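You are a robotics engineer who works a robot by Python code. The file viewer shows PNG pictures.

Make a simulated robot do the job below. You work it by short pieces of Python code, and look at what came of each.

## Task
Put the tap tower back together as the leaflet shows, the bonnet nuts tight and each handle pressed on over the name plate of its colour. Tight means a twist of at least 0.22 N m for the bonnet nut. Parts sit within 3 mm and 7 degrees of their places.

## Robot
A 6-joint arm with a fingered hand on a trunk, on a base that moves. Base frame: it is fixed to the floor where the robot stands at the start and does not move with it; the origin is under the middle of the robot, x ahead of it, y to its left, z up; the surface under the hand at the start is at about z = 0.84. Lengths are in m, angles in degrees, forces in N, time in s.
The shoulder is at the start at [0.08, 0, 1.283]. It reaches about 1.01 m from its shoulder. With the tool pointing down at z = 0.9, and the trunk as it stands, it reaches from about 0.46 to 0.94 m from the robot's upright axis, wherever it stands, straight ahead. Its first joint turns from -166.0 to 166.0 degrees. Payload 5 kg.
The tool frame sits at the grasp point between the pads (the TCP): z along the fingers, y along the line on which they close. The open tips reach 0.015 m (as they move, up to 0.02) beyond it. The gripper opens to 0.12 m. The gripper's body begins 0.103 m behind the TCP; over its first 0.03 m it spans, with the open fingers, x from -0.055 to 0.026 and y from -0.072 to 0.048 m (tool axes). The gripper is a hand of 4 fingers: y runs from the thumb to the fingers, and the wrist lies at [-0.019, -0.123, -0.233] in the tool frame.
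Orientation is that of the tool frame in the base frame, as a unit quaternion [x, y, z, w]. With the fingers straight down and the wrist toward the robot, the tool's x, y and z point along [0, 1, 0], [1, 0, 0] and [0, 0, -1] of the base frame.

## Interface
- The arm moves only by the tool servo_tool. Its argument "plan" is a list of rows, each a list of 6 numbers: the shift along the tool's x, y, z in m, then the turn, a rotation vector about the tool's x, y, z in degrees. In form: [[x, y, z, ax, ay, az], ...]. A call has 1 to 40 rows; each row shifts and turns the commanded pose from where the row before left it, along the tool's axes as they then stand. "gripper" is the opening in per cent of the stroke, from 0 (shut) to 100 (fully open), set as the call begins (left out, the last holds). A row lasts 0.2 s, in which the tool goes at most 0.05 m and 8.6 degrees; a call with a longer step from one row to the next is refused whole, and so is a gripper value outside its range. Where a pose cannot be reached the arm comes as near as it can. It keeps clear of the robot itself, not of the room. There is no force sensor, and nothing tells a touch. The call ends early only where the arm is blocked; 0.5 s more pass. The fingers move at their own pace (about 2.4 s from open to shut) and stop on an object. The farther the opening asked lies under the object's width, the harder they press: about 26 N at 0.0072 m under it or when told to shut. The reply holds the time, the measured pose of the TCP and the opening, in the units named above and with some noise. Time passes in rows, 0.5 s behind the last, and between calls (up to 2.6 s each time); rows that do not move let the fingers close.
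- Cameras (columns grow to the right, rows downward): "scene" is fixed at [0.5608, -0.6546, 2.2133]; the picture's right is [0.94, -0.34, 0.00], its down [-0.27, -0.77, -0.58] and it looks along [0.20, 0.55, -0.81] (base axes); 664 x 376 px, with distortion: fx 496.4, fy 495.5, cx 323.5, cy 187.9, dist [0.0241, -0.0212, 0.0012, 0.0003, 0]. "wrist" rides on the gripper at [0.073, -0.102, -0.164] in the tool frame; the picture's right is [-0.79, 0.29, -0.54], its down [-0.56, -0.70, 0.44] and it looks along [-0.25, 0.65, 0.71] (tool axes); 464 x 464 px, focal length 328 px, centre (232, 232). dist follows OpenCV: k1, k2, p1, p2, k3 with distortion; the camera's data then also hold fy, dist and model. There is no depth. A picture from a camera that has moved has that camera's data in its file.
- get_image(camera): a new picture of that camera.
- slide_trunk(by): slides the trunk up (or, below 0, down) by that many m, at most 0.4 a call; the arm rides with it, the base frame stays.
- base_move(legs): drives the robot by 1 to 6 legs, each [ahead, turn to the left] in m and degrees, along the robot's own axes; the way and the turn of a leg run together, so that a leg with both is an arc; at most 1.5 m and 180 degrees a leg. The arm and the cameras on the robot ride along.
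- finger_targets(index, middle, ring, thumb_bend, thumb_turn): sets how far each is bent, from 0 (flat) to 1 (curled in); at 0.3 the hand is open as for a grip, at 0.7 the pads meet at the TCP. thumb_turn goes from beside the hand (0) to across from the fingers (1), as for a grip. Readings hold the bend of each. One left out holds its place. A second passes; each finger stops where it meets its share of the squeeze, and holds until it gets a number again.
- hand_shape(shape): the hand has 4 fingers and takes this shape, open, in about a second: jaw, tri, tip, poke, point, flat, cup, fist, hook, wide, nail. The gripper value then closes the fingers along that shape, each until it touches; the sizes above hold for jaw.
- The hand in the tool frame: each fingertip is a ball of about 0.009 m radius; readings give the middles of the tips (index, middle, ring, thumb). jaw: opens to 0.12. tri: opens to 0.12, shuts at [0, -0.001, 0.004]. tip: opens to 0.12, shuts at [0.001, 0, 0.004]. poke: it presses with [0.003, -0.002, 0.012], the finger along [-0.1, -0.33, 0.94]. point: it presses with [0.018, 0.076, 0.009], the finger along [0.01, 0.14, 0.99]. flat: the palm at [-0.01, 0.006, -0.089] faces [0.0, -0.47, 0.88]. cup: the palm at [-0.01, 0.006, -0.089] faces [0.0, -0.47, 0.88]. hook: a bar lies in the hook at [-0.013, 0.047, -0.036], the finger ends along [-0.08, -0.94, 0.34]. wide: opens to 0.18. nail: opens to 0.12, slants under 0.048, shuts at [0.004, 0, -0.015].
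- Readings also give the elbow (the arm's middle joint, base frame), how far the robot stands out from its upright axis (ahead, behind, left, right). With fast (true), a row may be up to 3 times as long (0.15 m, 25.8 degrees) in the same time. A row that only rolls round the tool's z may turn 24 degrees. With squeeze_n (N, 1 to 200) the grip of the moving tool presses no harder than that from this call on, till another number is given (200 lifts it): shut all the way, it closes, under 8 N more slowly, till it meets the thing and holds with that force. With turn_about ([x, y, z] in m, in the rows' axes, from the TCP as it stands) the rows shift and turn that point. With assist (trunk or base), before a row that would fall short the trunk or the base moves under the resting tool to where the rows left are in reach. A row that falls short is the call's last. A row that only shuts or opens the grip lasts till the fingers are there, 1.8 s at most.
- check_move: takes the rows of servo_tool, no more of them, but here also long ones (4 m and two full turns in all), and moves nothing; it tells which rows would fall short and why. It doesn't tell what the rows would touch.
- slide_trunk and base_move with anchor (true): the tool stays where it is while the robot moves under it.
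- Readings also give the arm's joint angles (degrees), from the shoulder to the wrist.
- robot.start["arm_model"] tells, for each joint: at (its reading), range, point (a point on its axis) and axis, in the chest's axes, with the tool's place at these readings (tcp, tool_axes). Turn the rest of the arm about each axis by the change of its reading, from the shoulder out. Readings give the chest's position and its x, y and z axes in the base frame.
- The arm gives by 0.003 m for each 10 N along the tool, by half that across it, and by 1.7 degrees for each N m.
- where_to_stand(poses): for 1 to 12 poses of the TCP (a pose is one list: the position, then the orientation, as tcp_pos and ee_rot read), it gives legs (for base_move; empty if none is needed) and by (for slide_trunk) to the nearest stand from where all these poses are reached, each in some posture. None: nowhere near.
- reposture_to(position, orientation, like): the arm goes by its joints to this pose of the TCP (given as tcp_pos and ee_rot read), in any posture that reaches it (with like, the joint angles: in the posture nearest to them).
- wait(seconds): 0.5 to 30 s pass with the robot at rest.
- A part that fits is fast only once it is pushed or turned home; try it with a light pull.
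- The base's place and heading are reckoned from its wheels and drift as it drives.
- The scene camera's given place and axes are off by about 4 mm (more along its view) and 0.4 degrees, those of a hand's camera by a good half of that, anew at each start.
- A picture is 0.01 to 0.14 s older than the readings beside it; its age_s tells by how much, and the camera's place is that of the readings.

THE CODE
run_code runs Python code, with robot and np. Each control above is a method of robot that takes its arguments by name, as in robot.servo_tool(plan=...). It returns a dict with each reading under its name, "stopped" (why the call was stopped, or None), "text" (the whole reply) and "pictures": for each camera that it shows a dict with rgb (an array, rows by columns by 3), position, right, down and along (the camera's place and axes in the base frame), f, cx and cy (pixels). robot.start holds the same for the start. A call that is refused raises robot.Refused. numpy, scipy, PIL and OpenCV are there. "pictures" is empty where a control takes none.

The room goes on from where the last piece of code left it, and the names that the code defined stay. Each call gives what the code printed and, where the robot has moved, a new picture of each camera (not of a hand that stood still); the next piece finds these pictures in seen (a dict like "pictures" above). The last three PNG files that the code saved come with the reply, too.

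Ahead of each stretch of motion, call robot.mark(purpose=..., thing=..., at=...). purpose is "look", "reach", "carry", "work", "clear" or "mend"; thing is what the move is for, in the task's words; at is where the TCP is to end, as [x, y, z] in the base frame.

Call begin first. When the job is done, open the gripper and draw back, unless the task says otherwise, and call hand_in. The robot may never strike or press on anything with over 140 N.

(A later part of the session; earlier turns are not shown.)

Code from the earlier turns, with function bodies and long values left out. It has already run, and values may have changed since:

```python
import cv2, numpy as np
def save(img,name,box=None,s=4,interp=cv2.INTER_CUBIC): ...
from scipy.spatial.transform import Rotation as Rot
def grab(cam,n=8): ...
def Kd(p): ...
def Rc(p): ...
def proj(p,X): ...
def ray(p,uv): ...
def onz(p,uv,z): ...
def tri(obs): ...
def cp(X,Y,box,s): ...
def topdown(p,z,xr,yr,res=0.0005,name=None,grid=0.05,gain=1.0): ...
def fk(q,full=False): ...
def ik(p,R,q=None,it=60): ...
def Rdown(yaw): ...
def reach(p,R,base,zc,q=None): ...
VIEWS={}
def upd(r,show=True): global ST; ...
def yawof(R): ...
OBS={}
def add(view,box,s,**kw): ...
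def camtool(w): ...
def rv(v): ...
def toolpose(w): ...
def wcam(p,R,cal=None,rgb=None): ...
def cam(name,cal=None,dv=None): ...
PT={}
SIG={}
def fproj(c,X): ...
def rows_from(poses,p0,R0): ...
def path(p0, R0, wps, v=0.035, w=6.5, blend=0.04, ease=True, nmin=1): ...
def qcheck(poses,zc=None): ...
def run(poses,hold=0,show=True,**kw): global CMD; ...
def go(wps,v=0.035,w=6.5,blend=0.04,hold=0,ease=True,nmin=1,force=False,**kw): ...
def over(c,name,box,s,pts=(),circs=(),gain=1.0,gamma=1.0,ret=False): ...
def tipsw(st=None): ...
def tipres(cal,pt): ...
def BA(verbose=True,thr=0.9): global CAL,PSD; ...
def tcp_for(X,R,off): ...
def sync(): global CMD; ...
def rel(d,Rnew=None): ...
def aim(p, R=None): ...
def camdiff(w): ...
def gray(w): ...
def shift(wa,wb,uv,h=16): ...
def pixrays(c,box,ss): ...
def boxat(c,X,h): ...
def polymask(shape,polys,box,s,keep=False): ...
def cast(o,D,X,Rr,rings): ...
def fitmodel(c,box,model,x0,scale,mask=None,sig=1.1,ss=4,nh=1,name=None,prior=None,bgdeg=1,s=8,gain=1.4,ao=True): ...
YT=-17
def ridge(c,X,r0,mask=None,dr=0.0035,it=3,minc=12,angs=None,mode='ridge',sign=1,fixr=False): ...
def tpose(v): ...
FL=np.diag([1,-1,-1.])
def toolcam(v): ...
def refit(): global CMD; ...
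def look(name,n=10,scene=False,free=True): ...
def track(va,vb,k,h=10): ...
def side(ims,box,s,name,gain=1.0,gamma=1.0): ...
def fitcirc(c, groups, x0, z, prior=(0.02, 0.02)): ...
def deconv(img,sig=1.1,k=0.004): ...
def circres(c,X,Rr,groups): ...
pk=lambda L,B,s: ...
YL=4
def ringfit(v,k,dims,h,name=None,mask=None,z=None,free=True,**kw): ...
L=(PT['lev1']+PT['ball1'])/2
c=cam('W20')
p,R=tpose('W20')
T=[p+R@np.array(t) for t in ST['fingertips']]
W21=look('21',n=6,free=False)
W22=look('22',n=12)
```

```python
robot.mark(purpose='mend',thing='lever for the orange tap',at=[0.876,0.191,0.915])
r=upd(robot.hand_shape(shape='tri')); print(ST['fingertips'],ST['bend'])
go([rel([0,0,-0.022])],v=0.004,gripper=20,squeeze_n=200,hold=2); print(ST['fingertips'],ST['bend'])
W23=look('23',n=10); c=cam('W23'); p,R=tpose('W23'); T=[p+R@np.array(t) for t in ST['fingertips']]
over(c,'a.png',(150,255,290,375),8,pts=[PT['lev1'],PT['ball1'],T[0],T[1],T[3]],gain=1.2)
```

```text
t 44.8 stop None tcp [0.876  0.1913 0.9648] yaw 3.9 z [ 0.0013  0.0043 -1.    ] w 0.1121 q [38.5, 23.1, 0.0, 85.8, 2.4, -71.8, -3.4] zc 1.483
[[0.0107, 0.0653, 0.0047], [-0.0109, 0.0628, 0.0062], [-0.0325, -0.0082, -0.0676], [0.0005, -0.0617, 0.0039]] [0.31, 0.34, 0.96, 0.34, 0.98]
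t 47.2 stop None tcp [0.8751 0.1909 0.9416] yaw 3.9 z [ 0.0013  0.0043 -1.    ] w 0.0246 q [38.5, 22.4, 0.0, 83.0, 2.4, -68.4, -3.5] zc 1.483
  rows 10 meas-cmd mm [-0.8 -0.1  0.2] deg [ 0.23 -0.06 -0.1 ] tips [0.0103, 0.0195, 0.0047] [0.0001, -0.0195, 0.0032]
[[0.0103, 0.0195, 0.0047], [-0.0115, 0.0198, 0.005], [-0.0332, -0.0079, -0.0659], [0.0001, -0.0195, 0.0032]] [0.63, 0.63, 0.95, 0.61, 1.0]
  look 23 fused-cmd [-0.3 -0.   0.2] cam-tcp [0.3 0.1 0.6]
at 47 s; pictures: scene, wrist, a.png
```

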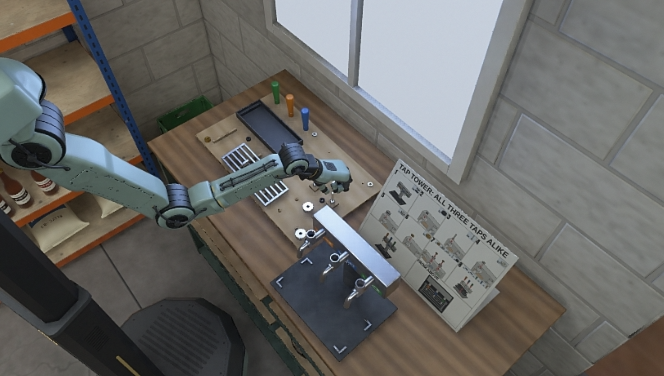

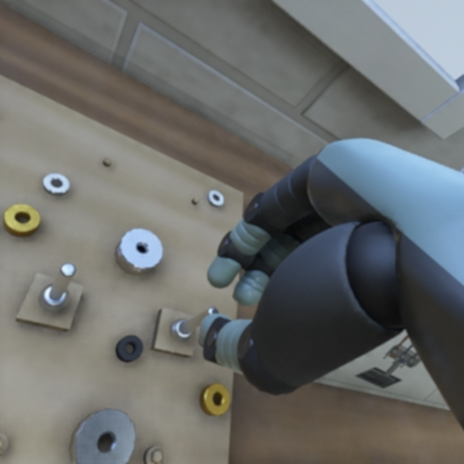

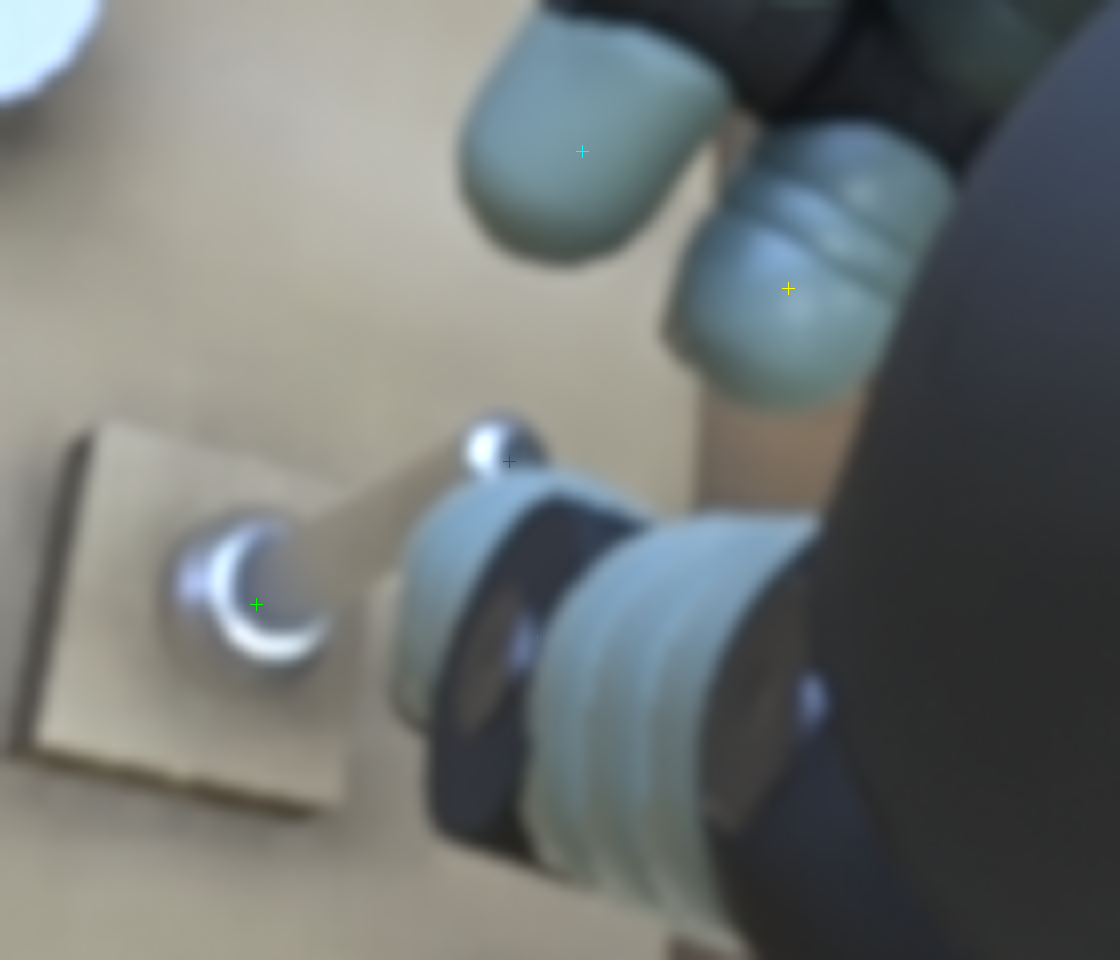

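```python
R=Rdown(YL); p=tcp_for([L[0],L[1],0.912],R,[-0.0005,0.0015,0.0045])
go([(p,R)],v=0.012)
run([],hold=1,gripper=0,squeeze_n=6); print(ST['fingertips'])
W24=look('24',n=8,free=False); c=cam('W24'); p,R=tpose('W24'); T=[p+R@np.array(t) for t in ST['fingertips']]
over(c,'a.png',(160,255,280,365),9,pts=[PT['lev1'],PT['ball1'],T[0],T[1],T[3]],gain=1.2)
```

```text
t 48.7 stop None tcp [0.8743 0.1913 0.9169] yaw 3.9 z [ 0.0013  0.0043 -1.    ] w 0.0236 q [38.4, 21.7, 0.0, 79.8, 2.4, -64.5, -3.6] zc 1.483
  rows 5 meas-cmd mm [-0.1 -0.5  0.4] deg [ 0.25 -0.07 -0.11] tips [0.0104, 0.0216, 0.0053] [0.0001, -0.0215, 0.0021]
t 50.2 stop None tcp [0.8744 0.1914 0.9169] yaw 3.9 z [ 0.0013  0.0043 -1.    ] w 0.0 q [38.4, 21.7, 0.0, 79.8, 2.4, -64.5, -3.6] zc 1.483
  rows 1 meas-cmd mm [ 0.  -0.4  0.4] deg [ 0.25 -0.07 -0.11] tips [0.0109, 0.0043, 0.004] [-0.0005, -0.0089, 0.0034]
[[0.0109, 0.0043, 0.004], [-0.0111, 0.0052, 0.0042], [-0.0327, -0.0085, -0.0655], [-0.0005, -0.0089, 0.0034]]
  look 24 fused-cmd [-0.4  0.1 -0. ] cam-tcp [-0.9  0.9 -0.9]
at 50 s; pictures: scene, wrist, a.png
```

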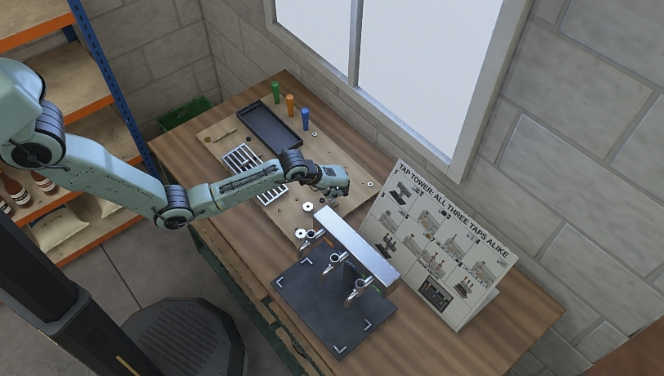

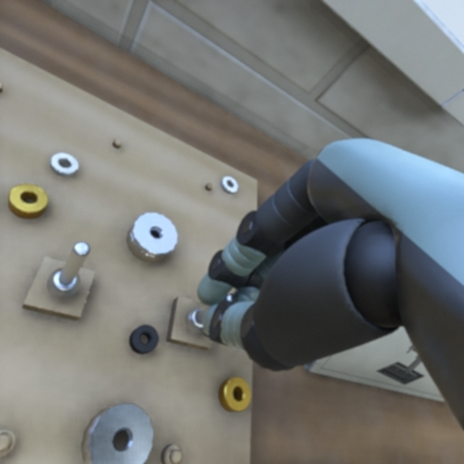

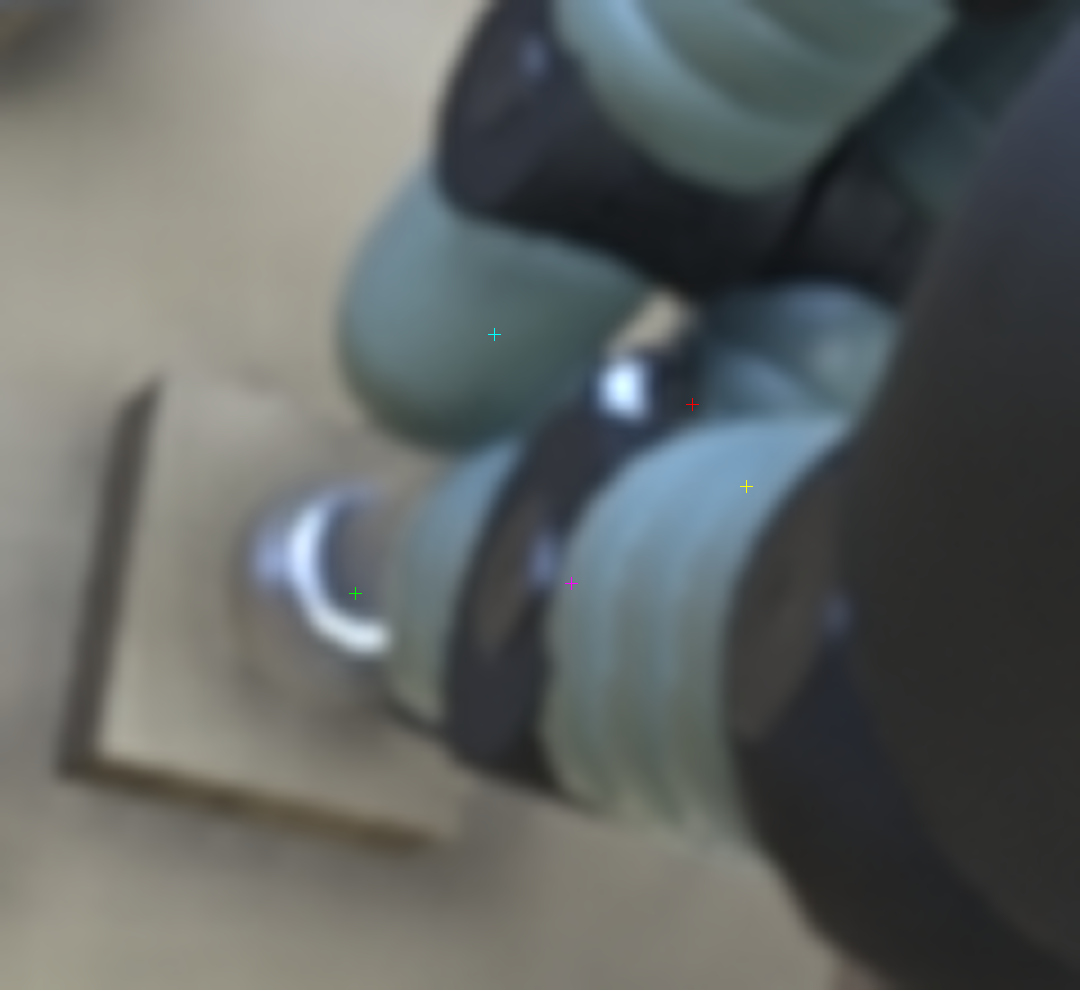

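```python
robot.mark(purpose='carry',thing='lever for the orange tap',at=[0.7375,-0.016,1.112])
go([rel([0,0,0.006])],v=0.003,ease=False); print(ST['fingertips'])
W25=look('25',n=8,free=False)
side([W24['rgb'],W25['rgb']],(160,275,260,355),8,'a.png',gain=1.2)
```

```text
t 51.1 stop None tcp [0.8739 0.1926 0.9233] yaw 3.9 z [ 0.0013  0.0043 -1.    ] w 0.0 q [38.3, 21.8, 0.0, 80.7, 2.3, -65.5, -3.5] zc 1.483
  rows 3 meas-cmd mm [-0.5  0.8  0.8] deg [ 0.25 -0.07 -0.11] tips [0.0111, 0.0005, 0.0037] [-0.0006, -0.007, 0.003]
[[0.0111, 0.0005, 0.0037], [-0.0112, 0.0038, 0.0045], [-0.033, -0.0074, -0.0737], [-0.0006, -0.007, 0.003]]
  look 25 fused-cmd [-1.   0.8  0.9] cam-tcp [-1.  -0.   0.1]
at 51 s; pictures: scene, wrist, a.png
```

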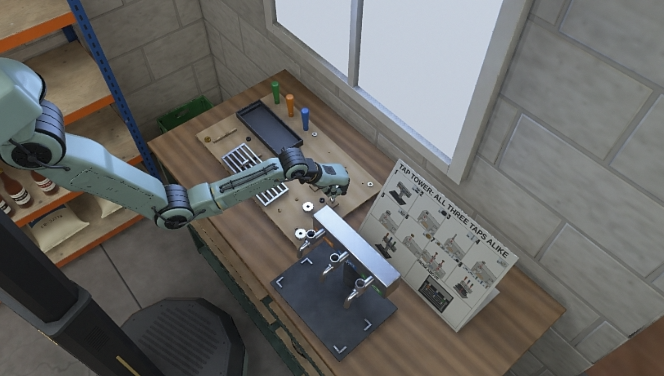

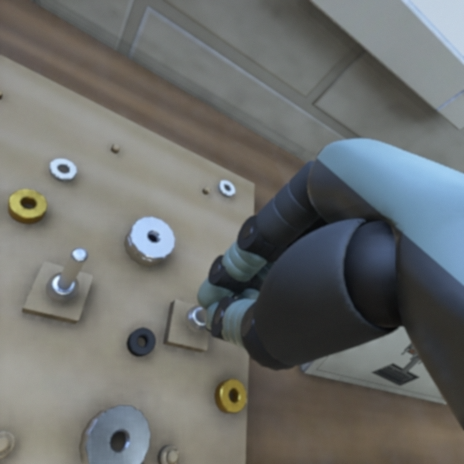

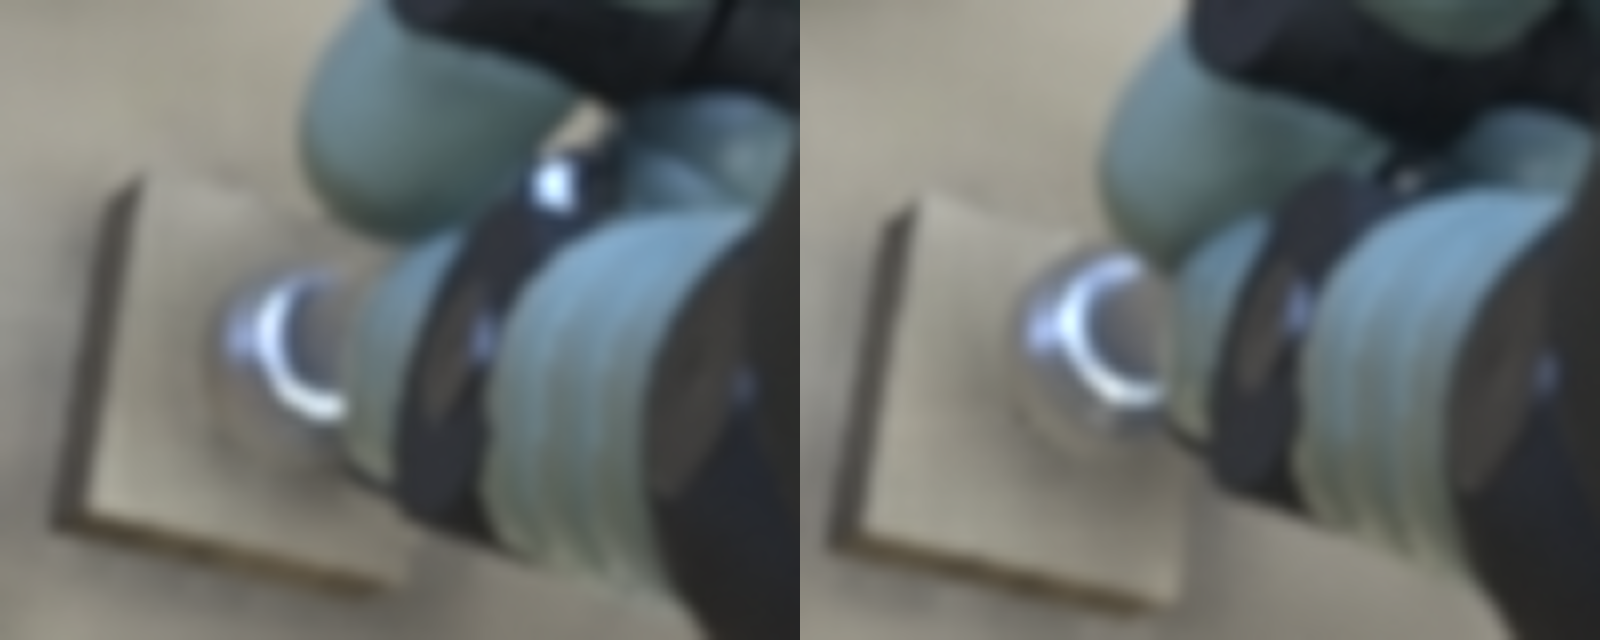

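```python
robot.mark(purpose='mend',thing='lever for the orange tap',at=[0.876,0.191,0.915])
go([rel([0,0,-0.006])],v=0.003,ease=False,nmin=2); print(ST['fingertips'])
r=upd(robot.hand_shape(shape='nail')); print(ST['fingertips'])
W26=look('26',n=8); c=cam('W26')
over(c,'a.png',(160,255,280,365),8,pts=[PT['lev1'],PT['ball1']],gain=1.2)
```

```text
t 52.1 stop None tcp [0.8746 0.1926 0.9162] yaw 3.9 z [ 0.0013  0.0043 -1.    ] w 0.0 q [38.4, 21.9, 0.0, 79.6, 2.4, -64.4, -3.6] zc 1.483
  rows 3 meas-cmd mm [ 0.2  0.8 -0.3] deg [ 0.25 -0.07 -0.11] tips [0.0111, 0.0005, 0.0037] [-0.0006, -0.007, 0.003]
[[0.0111, 0.0005, 0.0037], [-0.0112, 0.0038, 0.0045], [-0.033, -0.0074, -0.0737], [-0.0006, -0.007, 0.003]]
t 53.0 stop None tcp [0.8745 0.1927 0.9163] yaw 3.9 z [ 0.0013  0.0043 -1.    ] w 0.1094 q [38.4, 21.8, 0.0, 79.6, 2.4, -64.4, -3.6] zc 1.483
[[0.0033, 0.0651, 0.0045], [-0.0119, -0.0066, -0.0516], [-0.0332, -0.0082, -0.0661], [-0.0002, -0.0645, 0.0042]]
  look 26 fused-cmd [ 0.   0.2 -0. ] cam-tcp [-0.1 -0.8  0.2]
at 53 s; pictures: scene, wrist, a.png
```

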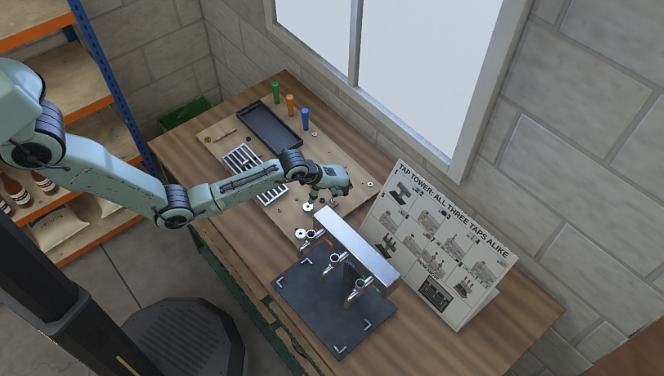

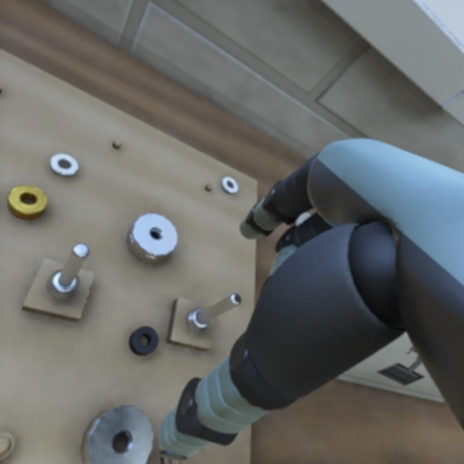

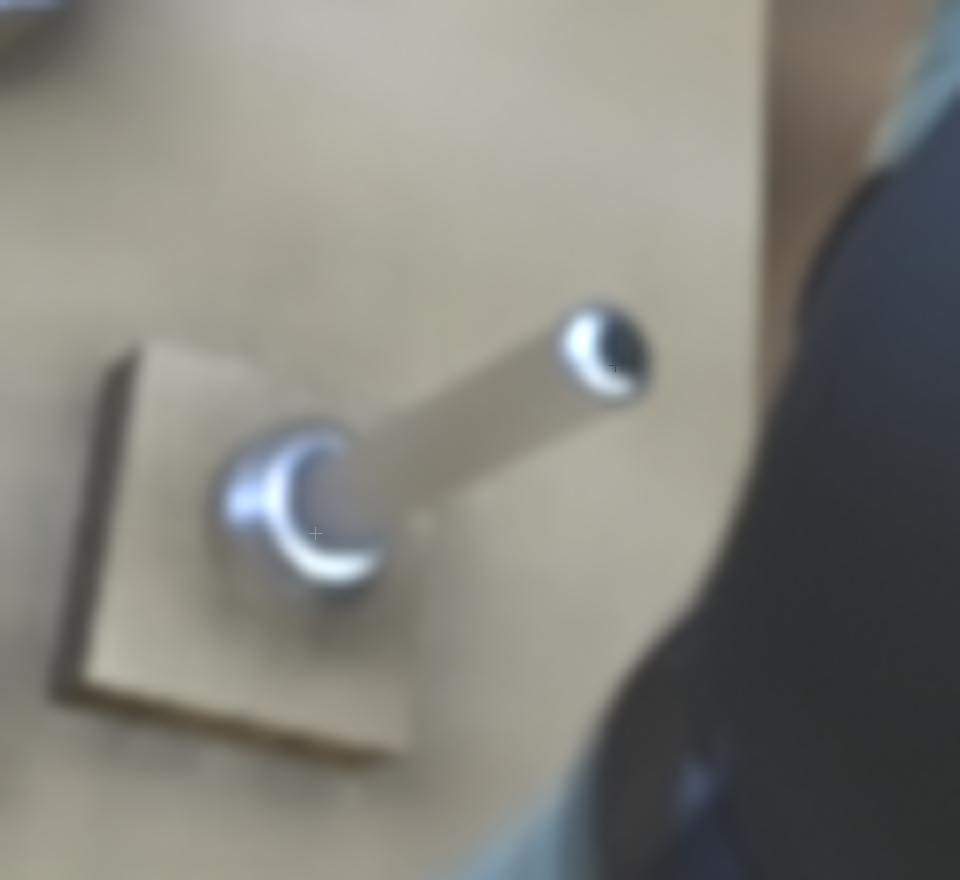

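```python
p,R=tpose('W26'); top=onz(c,cp(606,353,(160,255),8),PT['lev1'][2])[0]; print(top,R.T@(top-p))
d=top-(p+R@np.array([0.004,-0.002,-0.010]))
go([rel(d)],v=0.002,ease=False,gripper=17,squeeze_n=200,hold=7); print(ST['fingertips'])
W27=look('27',n=8); c=cam('W27'); p,R=tpose('W27'); T=[p+R@np.array(t) for t in ST['fingertips']]
over(c,'a.png',(180,245,280,345),10,pts=[top,PT['ball1'],T[0],T[3],(T[0]+T[3])/2-[0,0,0.005]],gain=1.2)
```

```text
[0.8762 0.1928 0.9226] [ 0.0007  0.0018 -0.0061]
t 55.8 stop None tcp [0.8786 0.1885 0.9135] yaw 3.9 z [ 0.0013  0.0043 -1.    ] w 0.022 q [38.6, 22.4, 0.0, 78.2, 2.6, -63.5, -3.9] zc 1.483
  rows 11 meas-cmd mm [ 0.2 -0.3  0.9] deg [ 0.24 -0.07 -0.11] tips [0.0046, 0.0184, -0.0146] [0.0034, -0.0222, -0.017]
[[0.0046, 0.0184, -0.0146], [-0.0113, -0.0038, -0.0565], [-0.0329, -0.0081, -0.0648], [0.0034, -0.0222, -0.017]]
  look 27 fused-cmd [-0.   0.1  0.4] cam-tcp [-0.5  0.9 -0.1]
at 56 s; pictures: scene, wrist, a.png
```

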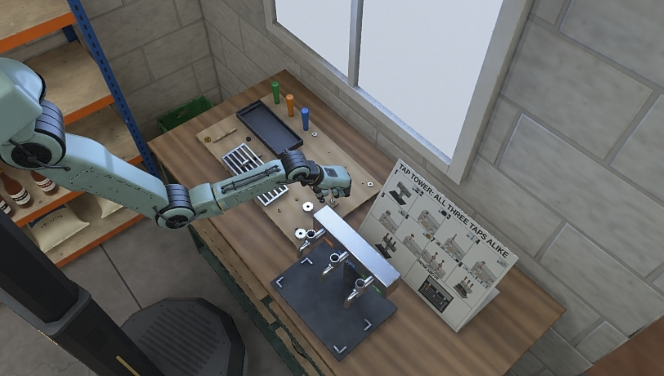

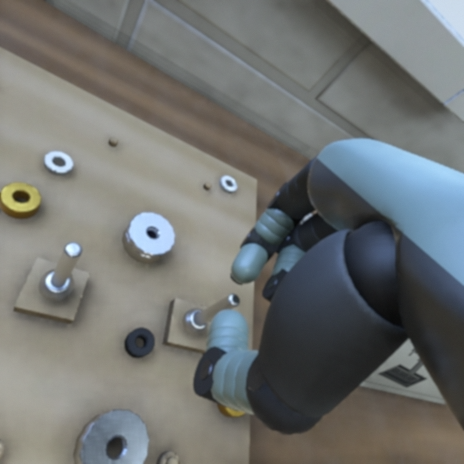

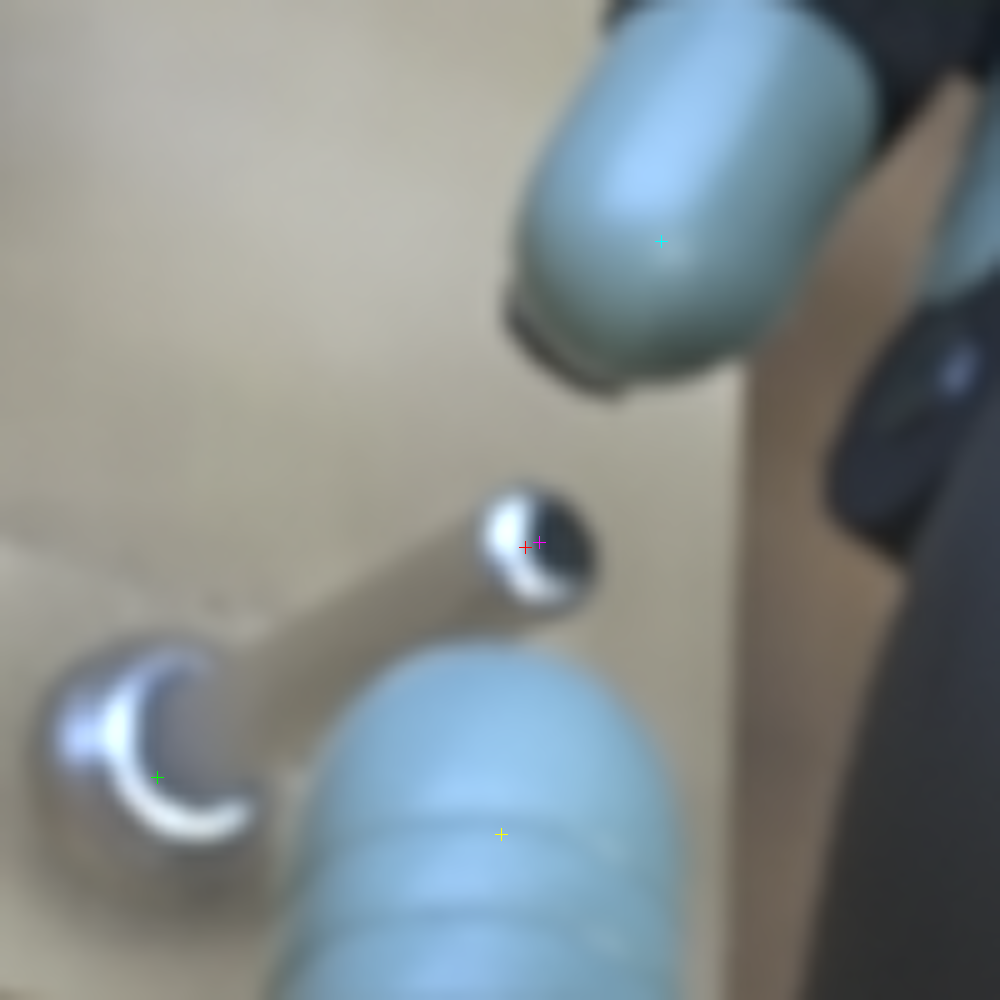

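```python
run([],hold=1,gripper=0,squeeze_n=5); print(ST['fingertips'])
W28=look('28',n=8,free=False); c=cam('W28'); p,R=tpose('W28'); T=[p+R@np.array(t) for t in ST['fingertips']]
over(c,'a.png',(180,245,280,345),10,pts=[top,PT['ball1'],T[0],T[3]],gain=1.2)
```

```text
t 57.7 stop None tcp [0.8786 0.1885 0.9135] yaw 3.9 z [ 0.0013  0.0043 -1.    ] w 0.0 q [38.6, 22.4, 0.0, 78.2, 2.6, -63.5, -3.9] zc 1.483
  rows 1 meas-cmd mm [ 0.2 -0.3  0.8] deg [ 0.23 -0.05 -0.11] tips [0.0056, 0.0074, -0.0143] [0.003, -0.0131, -0.0162]
[[0.0056, 0.0074, -0.0143], [-0.0106, -0.0034, -0.0615], [-0.033, -0.0077, -0.0722], [0.003, -0.0131, -0.0162]]
  look 28 fused-cmd [-0.1  0.1  0.7] cam-tcp [-0.6  0.9 -0.2]
at 58 s; pictures: scene, wrist, a.png
```

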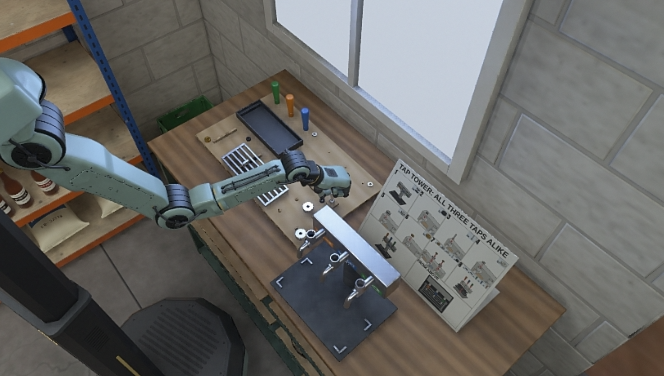

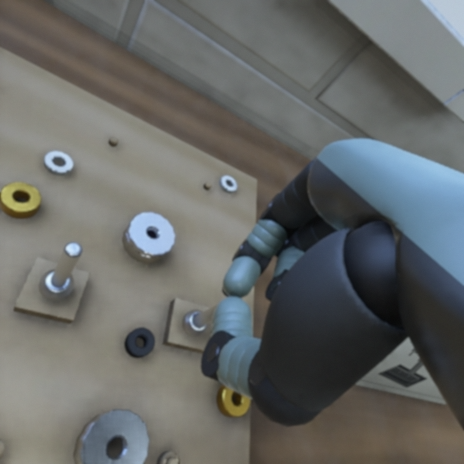

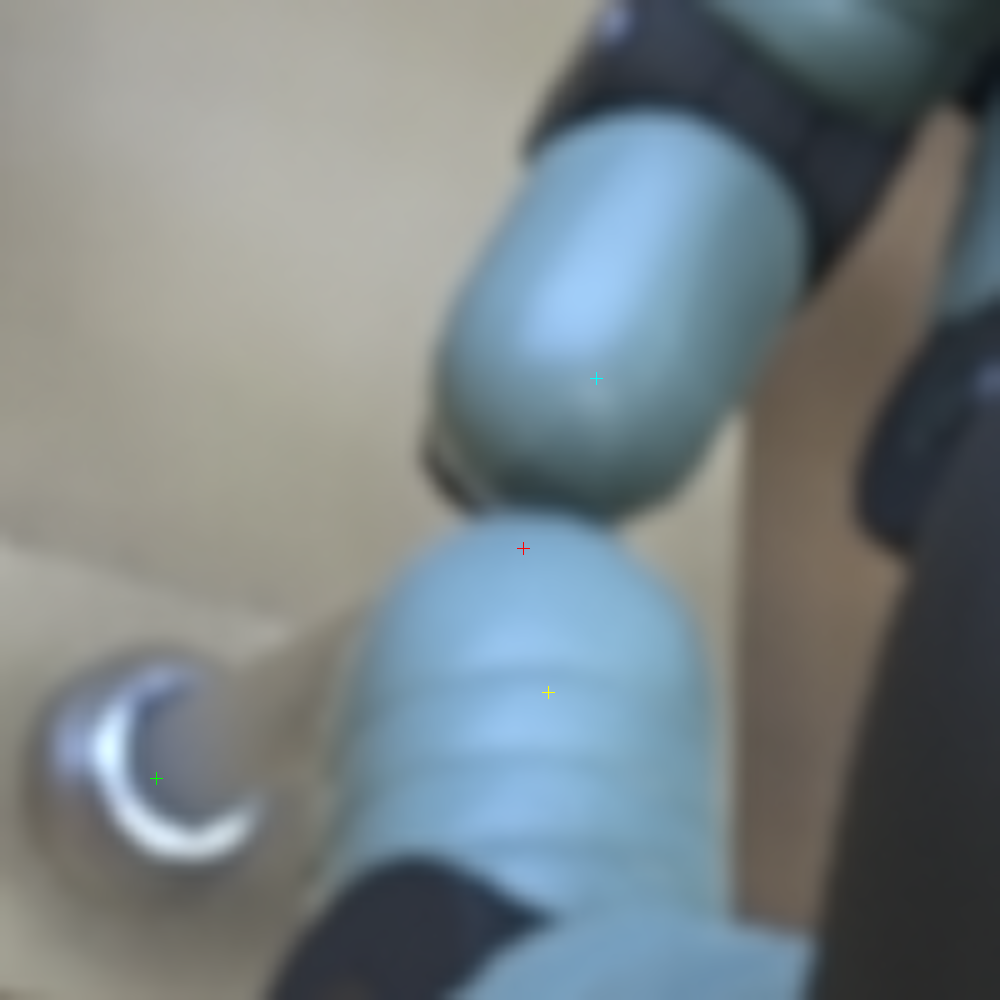

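```python
robot.mark(purpose='carry',thing='lever for the orange tap',at=[0.7375,-0.016,1.112])
go([rel([0,0,0.007])],v=0.0025,ease=False); print(ST['fingertips'])
W29=look('29',n=8,free=False)
side([W28['rgb'],W29['rgb']],(160,275,260,355),8,'a.png',gain=1.2)
```

```text
t 58.8 stop None tcp [0.8776 0.1886 0.9197] yaw 3.9 z [ 0.0013  0.0043 -1.    ] w 0.0 q [38.7, 22.3, 0.0, 79.3, 2.6, -64.6, -3.9] zc 1.483
  rows 3 meas-cmd mm [-0.8 -0.2 -0. ] deg [ 0.23 -0.05 -0.11] tips [0.0056, 0.0074, -0.0143] [0.003, -0.0131, -0.0162]
[[0.0056, 0.0074, -0.0143], [-0.0104, -0.0034, -0.0663], [-0.0334, -0.0057, -0.0755], [0.003, -0.0131, -0.0162]]
  look 29 fused-cmd [-0.9  0.  -0.9] cam-tcp [-0.2  0.5 -1.8]
at 59 s; pictures: scene, wrist, a.png
```

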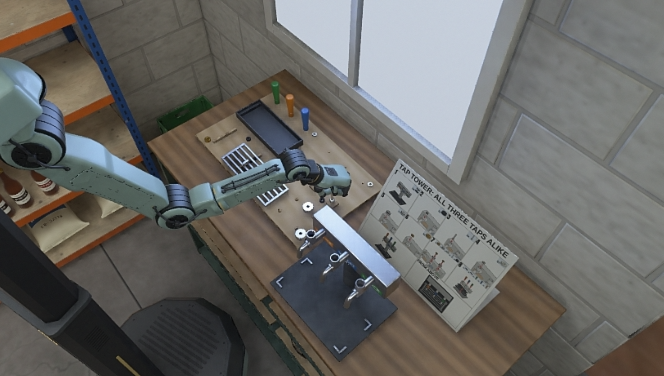

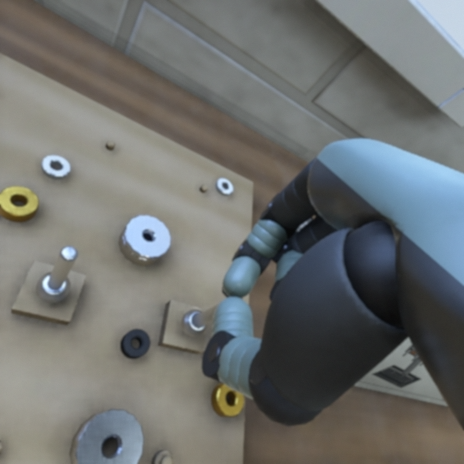

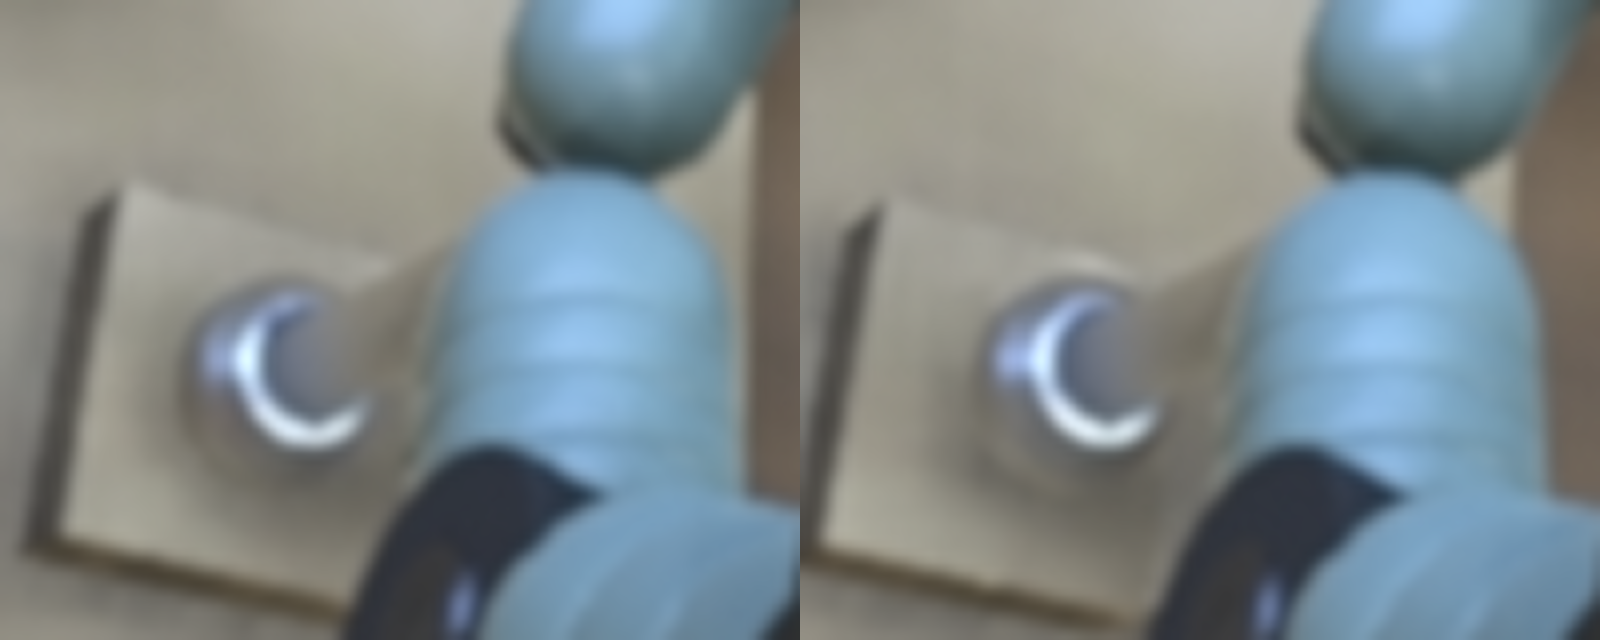

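```python
go([rel([0,0,0.05])],v=0.012,hold=1); print(ST['fingertips'])
W30=look('30',n=10)
side([W29['rgb'],W30['rgb']],(160,275,260,355),8,'a.png',gain=1.2)
```

```text
t 60.6 stop None tcp [0.8781 0.1885 0.9688] yaw 3.9 z [ 0.0013  0.0043 -1.    ] w 0.0 q [38.7, 23.6, 0.0, 85.8, 2.5, -72.3, -3.5] zc 1.483
  rows 8 meas-cmd mm [-0.3 -0.3 -0.9] deg [ 0.23 -0.05 -0.11] tips [0.0056, 0.0074, -0.0143] [0.003, -0.0131, -0.0162]
[[0.0056, 0.0074, -0.0143], [-0.0104, -0.0034, -0.0663], [-0.0334, -0.0057, -0.0755], [0.003, -0.0131, -0.0162]]
  look 30 fused-cmd [-0.1  0.2 -0.4] cam-tcp [ 0.3  1.5 -0. ]
at 61 s; pictures: scene, wrist, a.png
```

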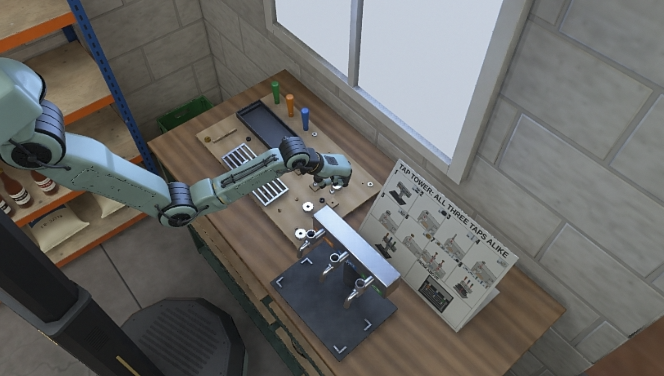

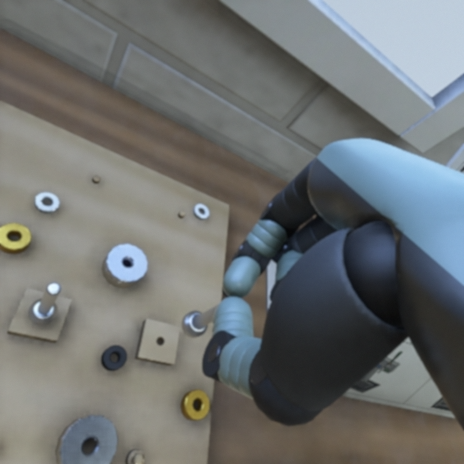

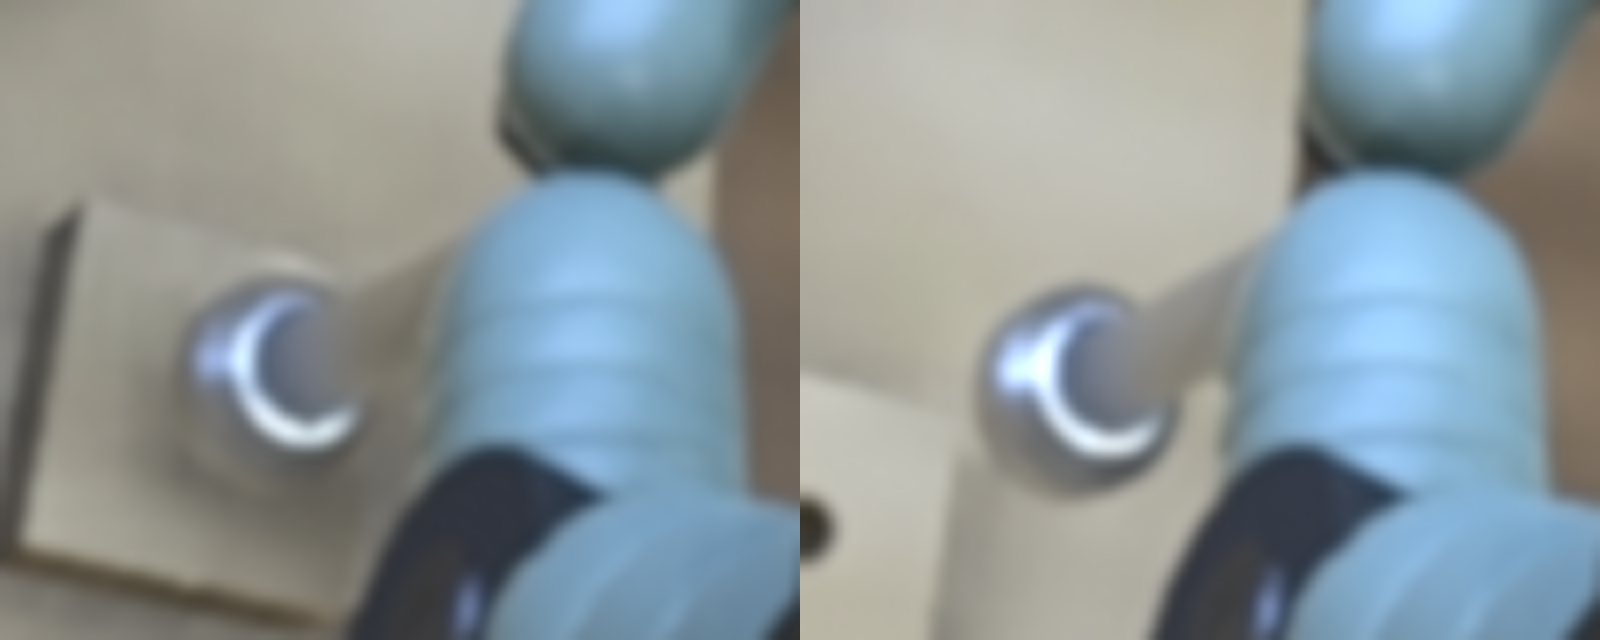

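```python
def intool(v,uv,z):
    ct=toolcam(v); X=onz(ct,uv,-z)[0]; return FL@X
BALL=intool('W30',cp(279,393,(160,275),8),0.0395); print(BALL)
TAP1=PT['tap1'].copy()
R=Rdown(YT); p=tcp_for(TAP1+[0,0,0.03],R,BALL)
go([((0.86,0.17,1.12),Rdown(1)),((0.78,0.06,1.16),Rdown(-9)),(p,R)],v=0.03,blend=0.06,hold=2); print(ST['fingertips'])
W31=look('31',n=14,scene=True); c=cam('W31'); p,R=tpose('W31')
over(c,'a.png',(140,285,240,385),10,pts=[p+R@BALL],circs=[(TAP1,0.0129),(TAP1,0.0095)],gain=1.2,gamma=0.9)
over(cam('S31'),'b.png',(293,205,333,250),22,pts=[p+R@BALL],circs=[(TAP1,0.0129)],gain=1.2,gamma=0.9)
```

```text
[ 0.0024 -0.0036  0.0395]
t 64.1 stop None tcp [ 0.7411 -0.0202  1.1464] yaw -16.7 z [ 0.0056 -0.0008 -1.    ] w 0.0 q [61.3, 23.1, 0.0, 121.5, 3.6, -107.4, -3.4] zc 1.483
  rows 17 meas-cmd mm [ 0.8 -1.   0.8] deg [-0.05 -0.32  0.33] tips [0.0056, 0.0074, -0.0143] [0.0041, -0.0134, -0.0167]
[[0.0056, 0.0074, -0.0143], [-0.0104, -0.0034, -0.0663], [-0.0334, -0.0057, -0.0755], [0.0041, -0.0134, -0.0167]]
  look 31 fused-cmd [ 0.4 -0.5  0.1] cam-tcp [ 0.2 -0.1 -1. ]
at 64 s; pictures: scene, wrist, a.png, b.png
```

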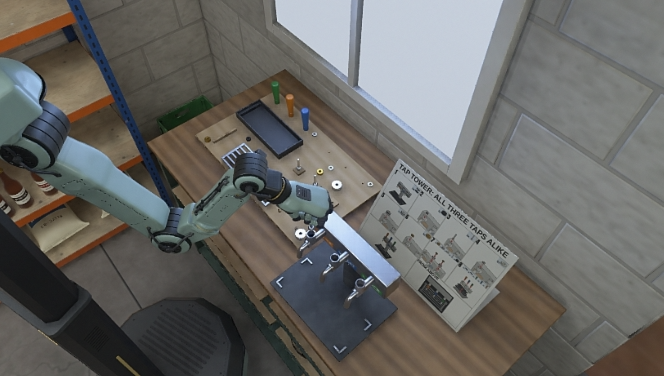

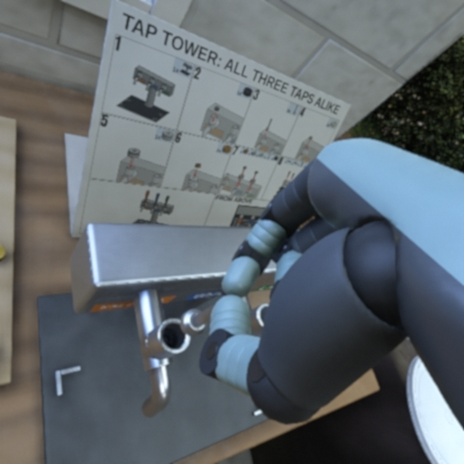

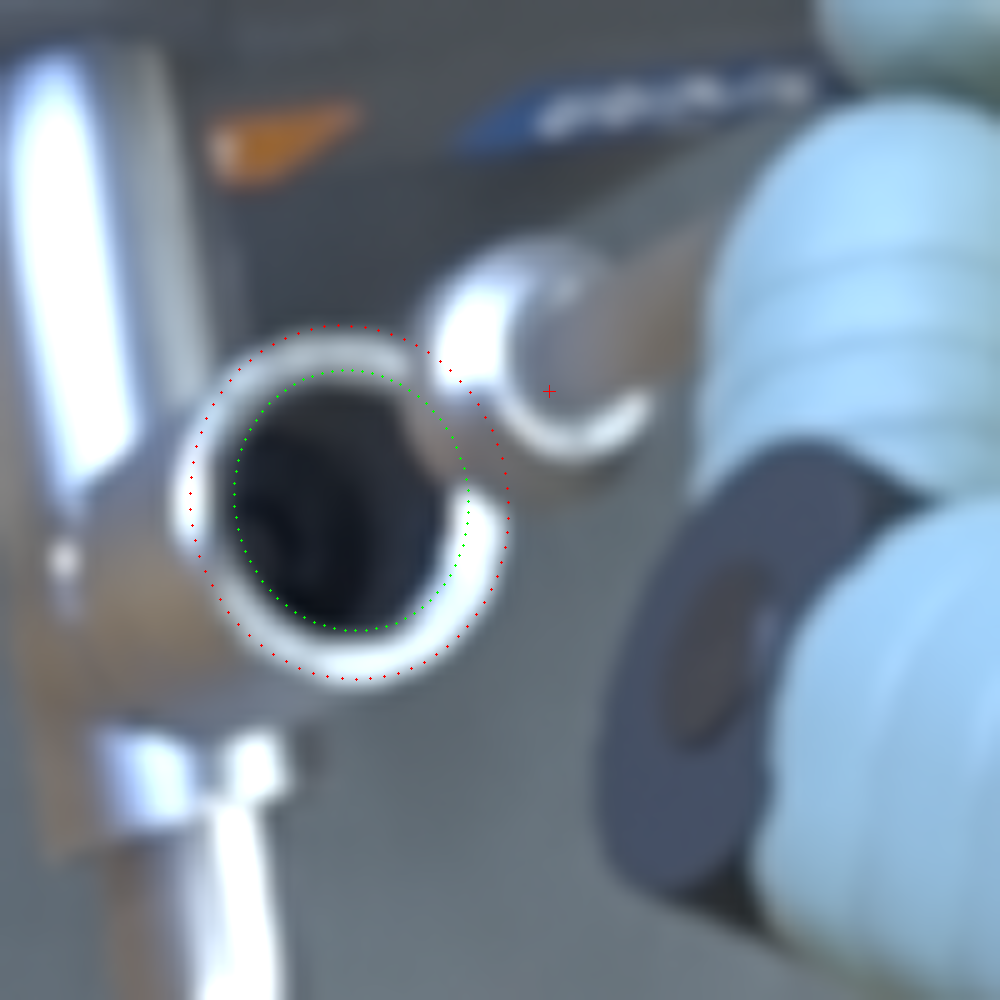

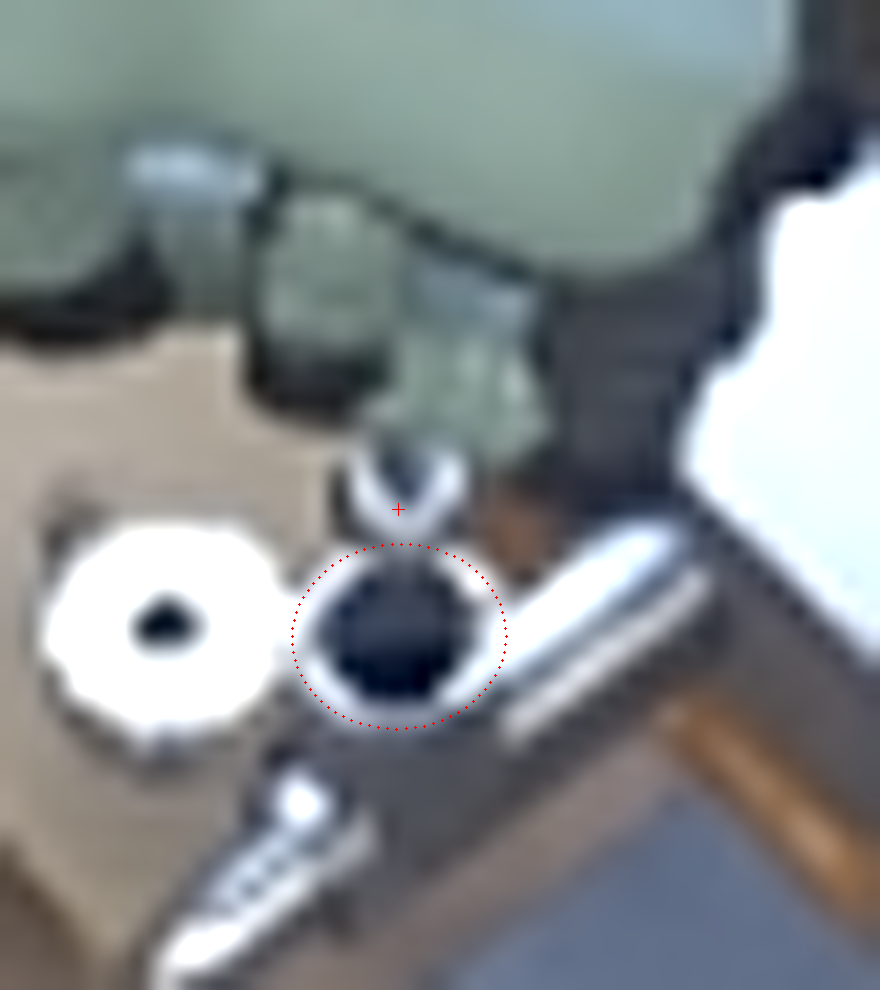

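```python
mk=polymask((464,464),[[(400,330),(400,440),(470,490),(700,490),(700,200),(400,200)]],(140,285),10)
Xr,r,n,e,_=ridge(c,TAP1,0.0129,mk,dr=0.002,mode='edge',sign=-1,minc=6); print('rim',Xr,r,n,e)
OBS[('W31','tap1')]=fproj(c,Xr)[0]; SIG[('W31','tap1')]=0.3
BALL=intool('W31',cp(542,373,(140,285),10),0.0395); STUB=intool('W31',cp(440,440,(140,285),10),0.0565); print(BALL,STUB)
Bw=p+R@BALL; print('ball-rim',Bw-Xr)
TOP=np.array([0.0043,-0.005,-0.0085]); ax=(BALL-TOP)/np.linalg.norm(BALL-TOP); print('lean in tool deg',np.degrees(ax[:2]),'world',np.degrees((R@ax)[:2]))
Rr=Rot.align_vectors([-(R@ax)],[[0,0,1]])[0].as_matrix()
over(c,'a.png',(165,295,235,350),16,pts=[Bw],circs=[(Bw+R@ax*0.017,0.003,Rr),(Bw-R@ax*0.012,0.0037,Rr),(Bw-R@ax*0.025,0.0037,Rr),(Bw,0.0084,Rot.align_vectors([ray(c,fproj(c,Bw))[0]],[[0,0,1]])[0].as_matrix())],gain=1.3,gamma=0.9)
```

```text
rim [ 0.737  -0.0152  1.0761] 0.012950248818908246 48 0.27804797610670484
[ 0.0034 -0.0027  0.0395] [ 0.0026 -0.0031  0.0565]
ball-rim [ 0.0023 -0.0006  0.0301]
lean in tool deg [-1.118   2.7001] world [ 2.5646 -1.916 ]
at 64 s; pictures: a.png
```

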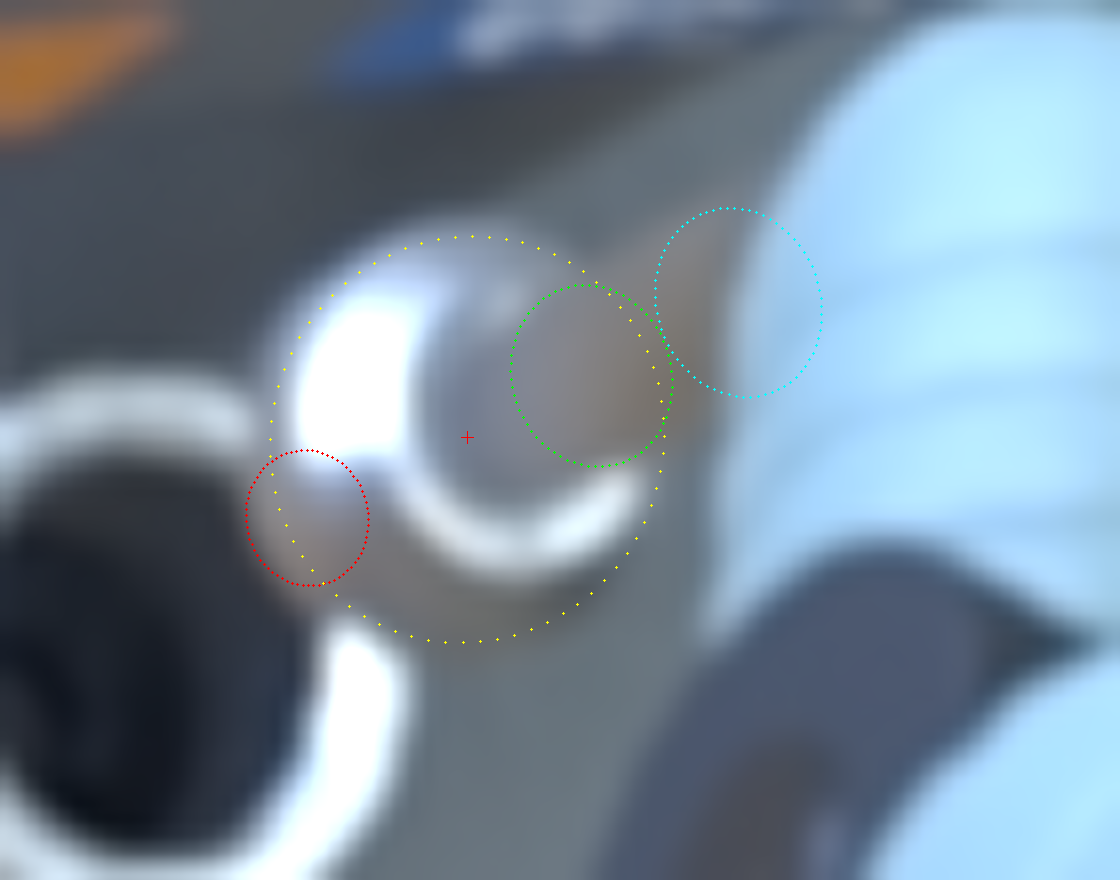

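```python
TAP1=0.5*(Xr+PT['tap1'])
def place(v,held,target,Rfix=np.eye(3)):
    # commanded pose that brings the held point (tool frame, seen in view v) to target, turned by Rfix (base axes)
    p,R=tpose(v); c0=VIEWS[v]['cmd']; Rn=Rfix@R; pn=np.array(target)-Rn@held
    return (c0[0]+pn-p,Rfix@c0[1])
Rfix=rv(0.7*Rot.align_vectors([[0,0,-1]],[R@ax])[0].as_rotvec())
go([place('W31',BALL,Xr+[0,0,0.009],Rfix)],v=0.007,hold=1)
W32=look('32',n=12,scene=True); c=cam('W32'); p,R=tpose('W32'); Bw=p+R@BALL; print(Bw-Xr)
def sph(c,X,r): return (X,r,Rot.align_vectors([ray(c,fproj(c,X))[0]],[[0,0,1]])[0].as_matrix())
over(c,'a.png',(160,295,230,355),15,circs=[(Xr,0.0129),sph(c,Bw,0.0085)],gain=1.2,gamma=0.9)
cs=cam('S32'); over(cs,'b.png',(298,218,324,246),30,circs=[(TAP1,0.0129),sph(cs,Bw,0.0085)],gain=1.0,gamma=0.9)
```

```text
t 65.7 stop None tcp [ 0.7388 -0.0203  1.124 ] yaw -17.1 z [-0.0271  0.0198 -0.9994] w 0.0 q [61.5, 21.9, 0.0, 119.5, 3.7, -106.3, -3.0] zc 1.483
  rows 7 meas-cmd mm [-0.5 -0.7 -0.4] deg [-0.21 -0.24 -0.1 ] tips [0.0056, 0.0074, -0.0143] [0.0041, -0.0134, -0.0167]
  look 32 fused-cmd [-0.3 -0.2 -0.5] cam-tcp [-0.2  0.3 -1.5]
[-0.0008  0.0001  0.0083]
at 66 s; pictures: scene, wrist, a.png, b.png
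```

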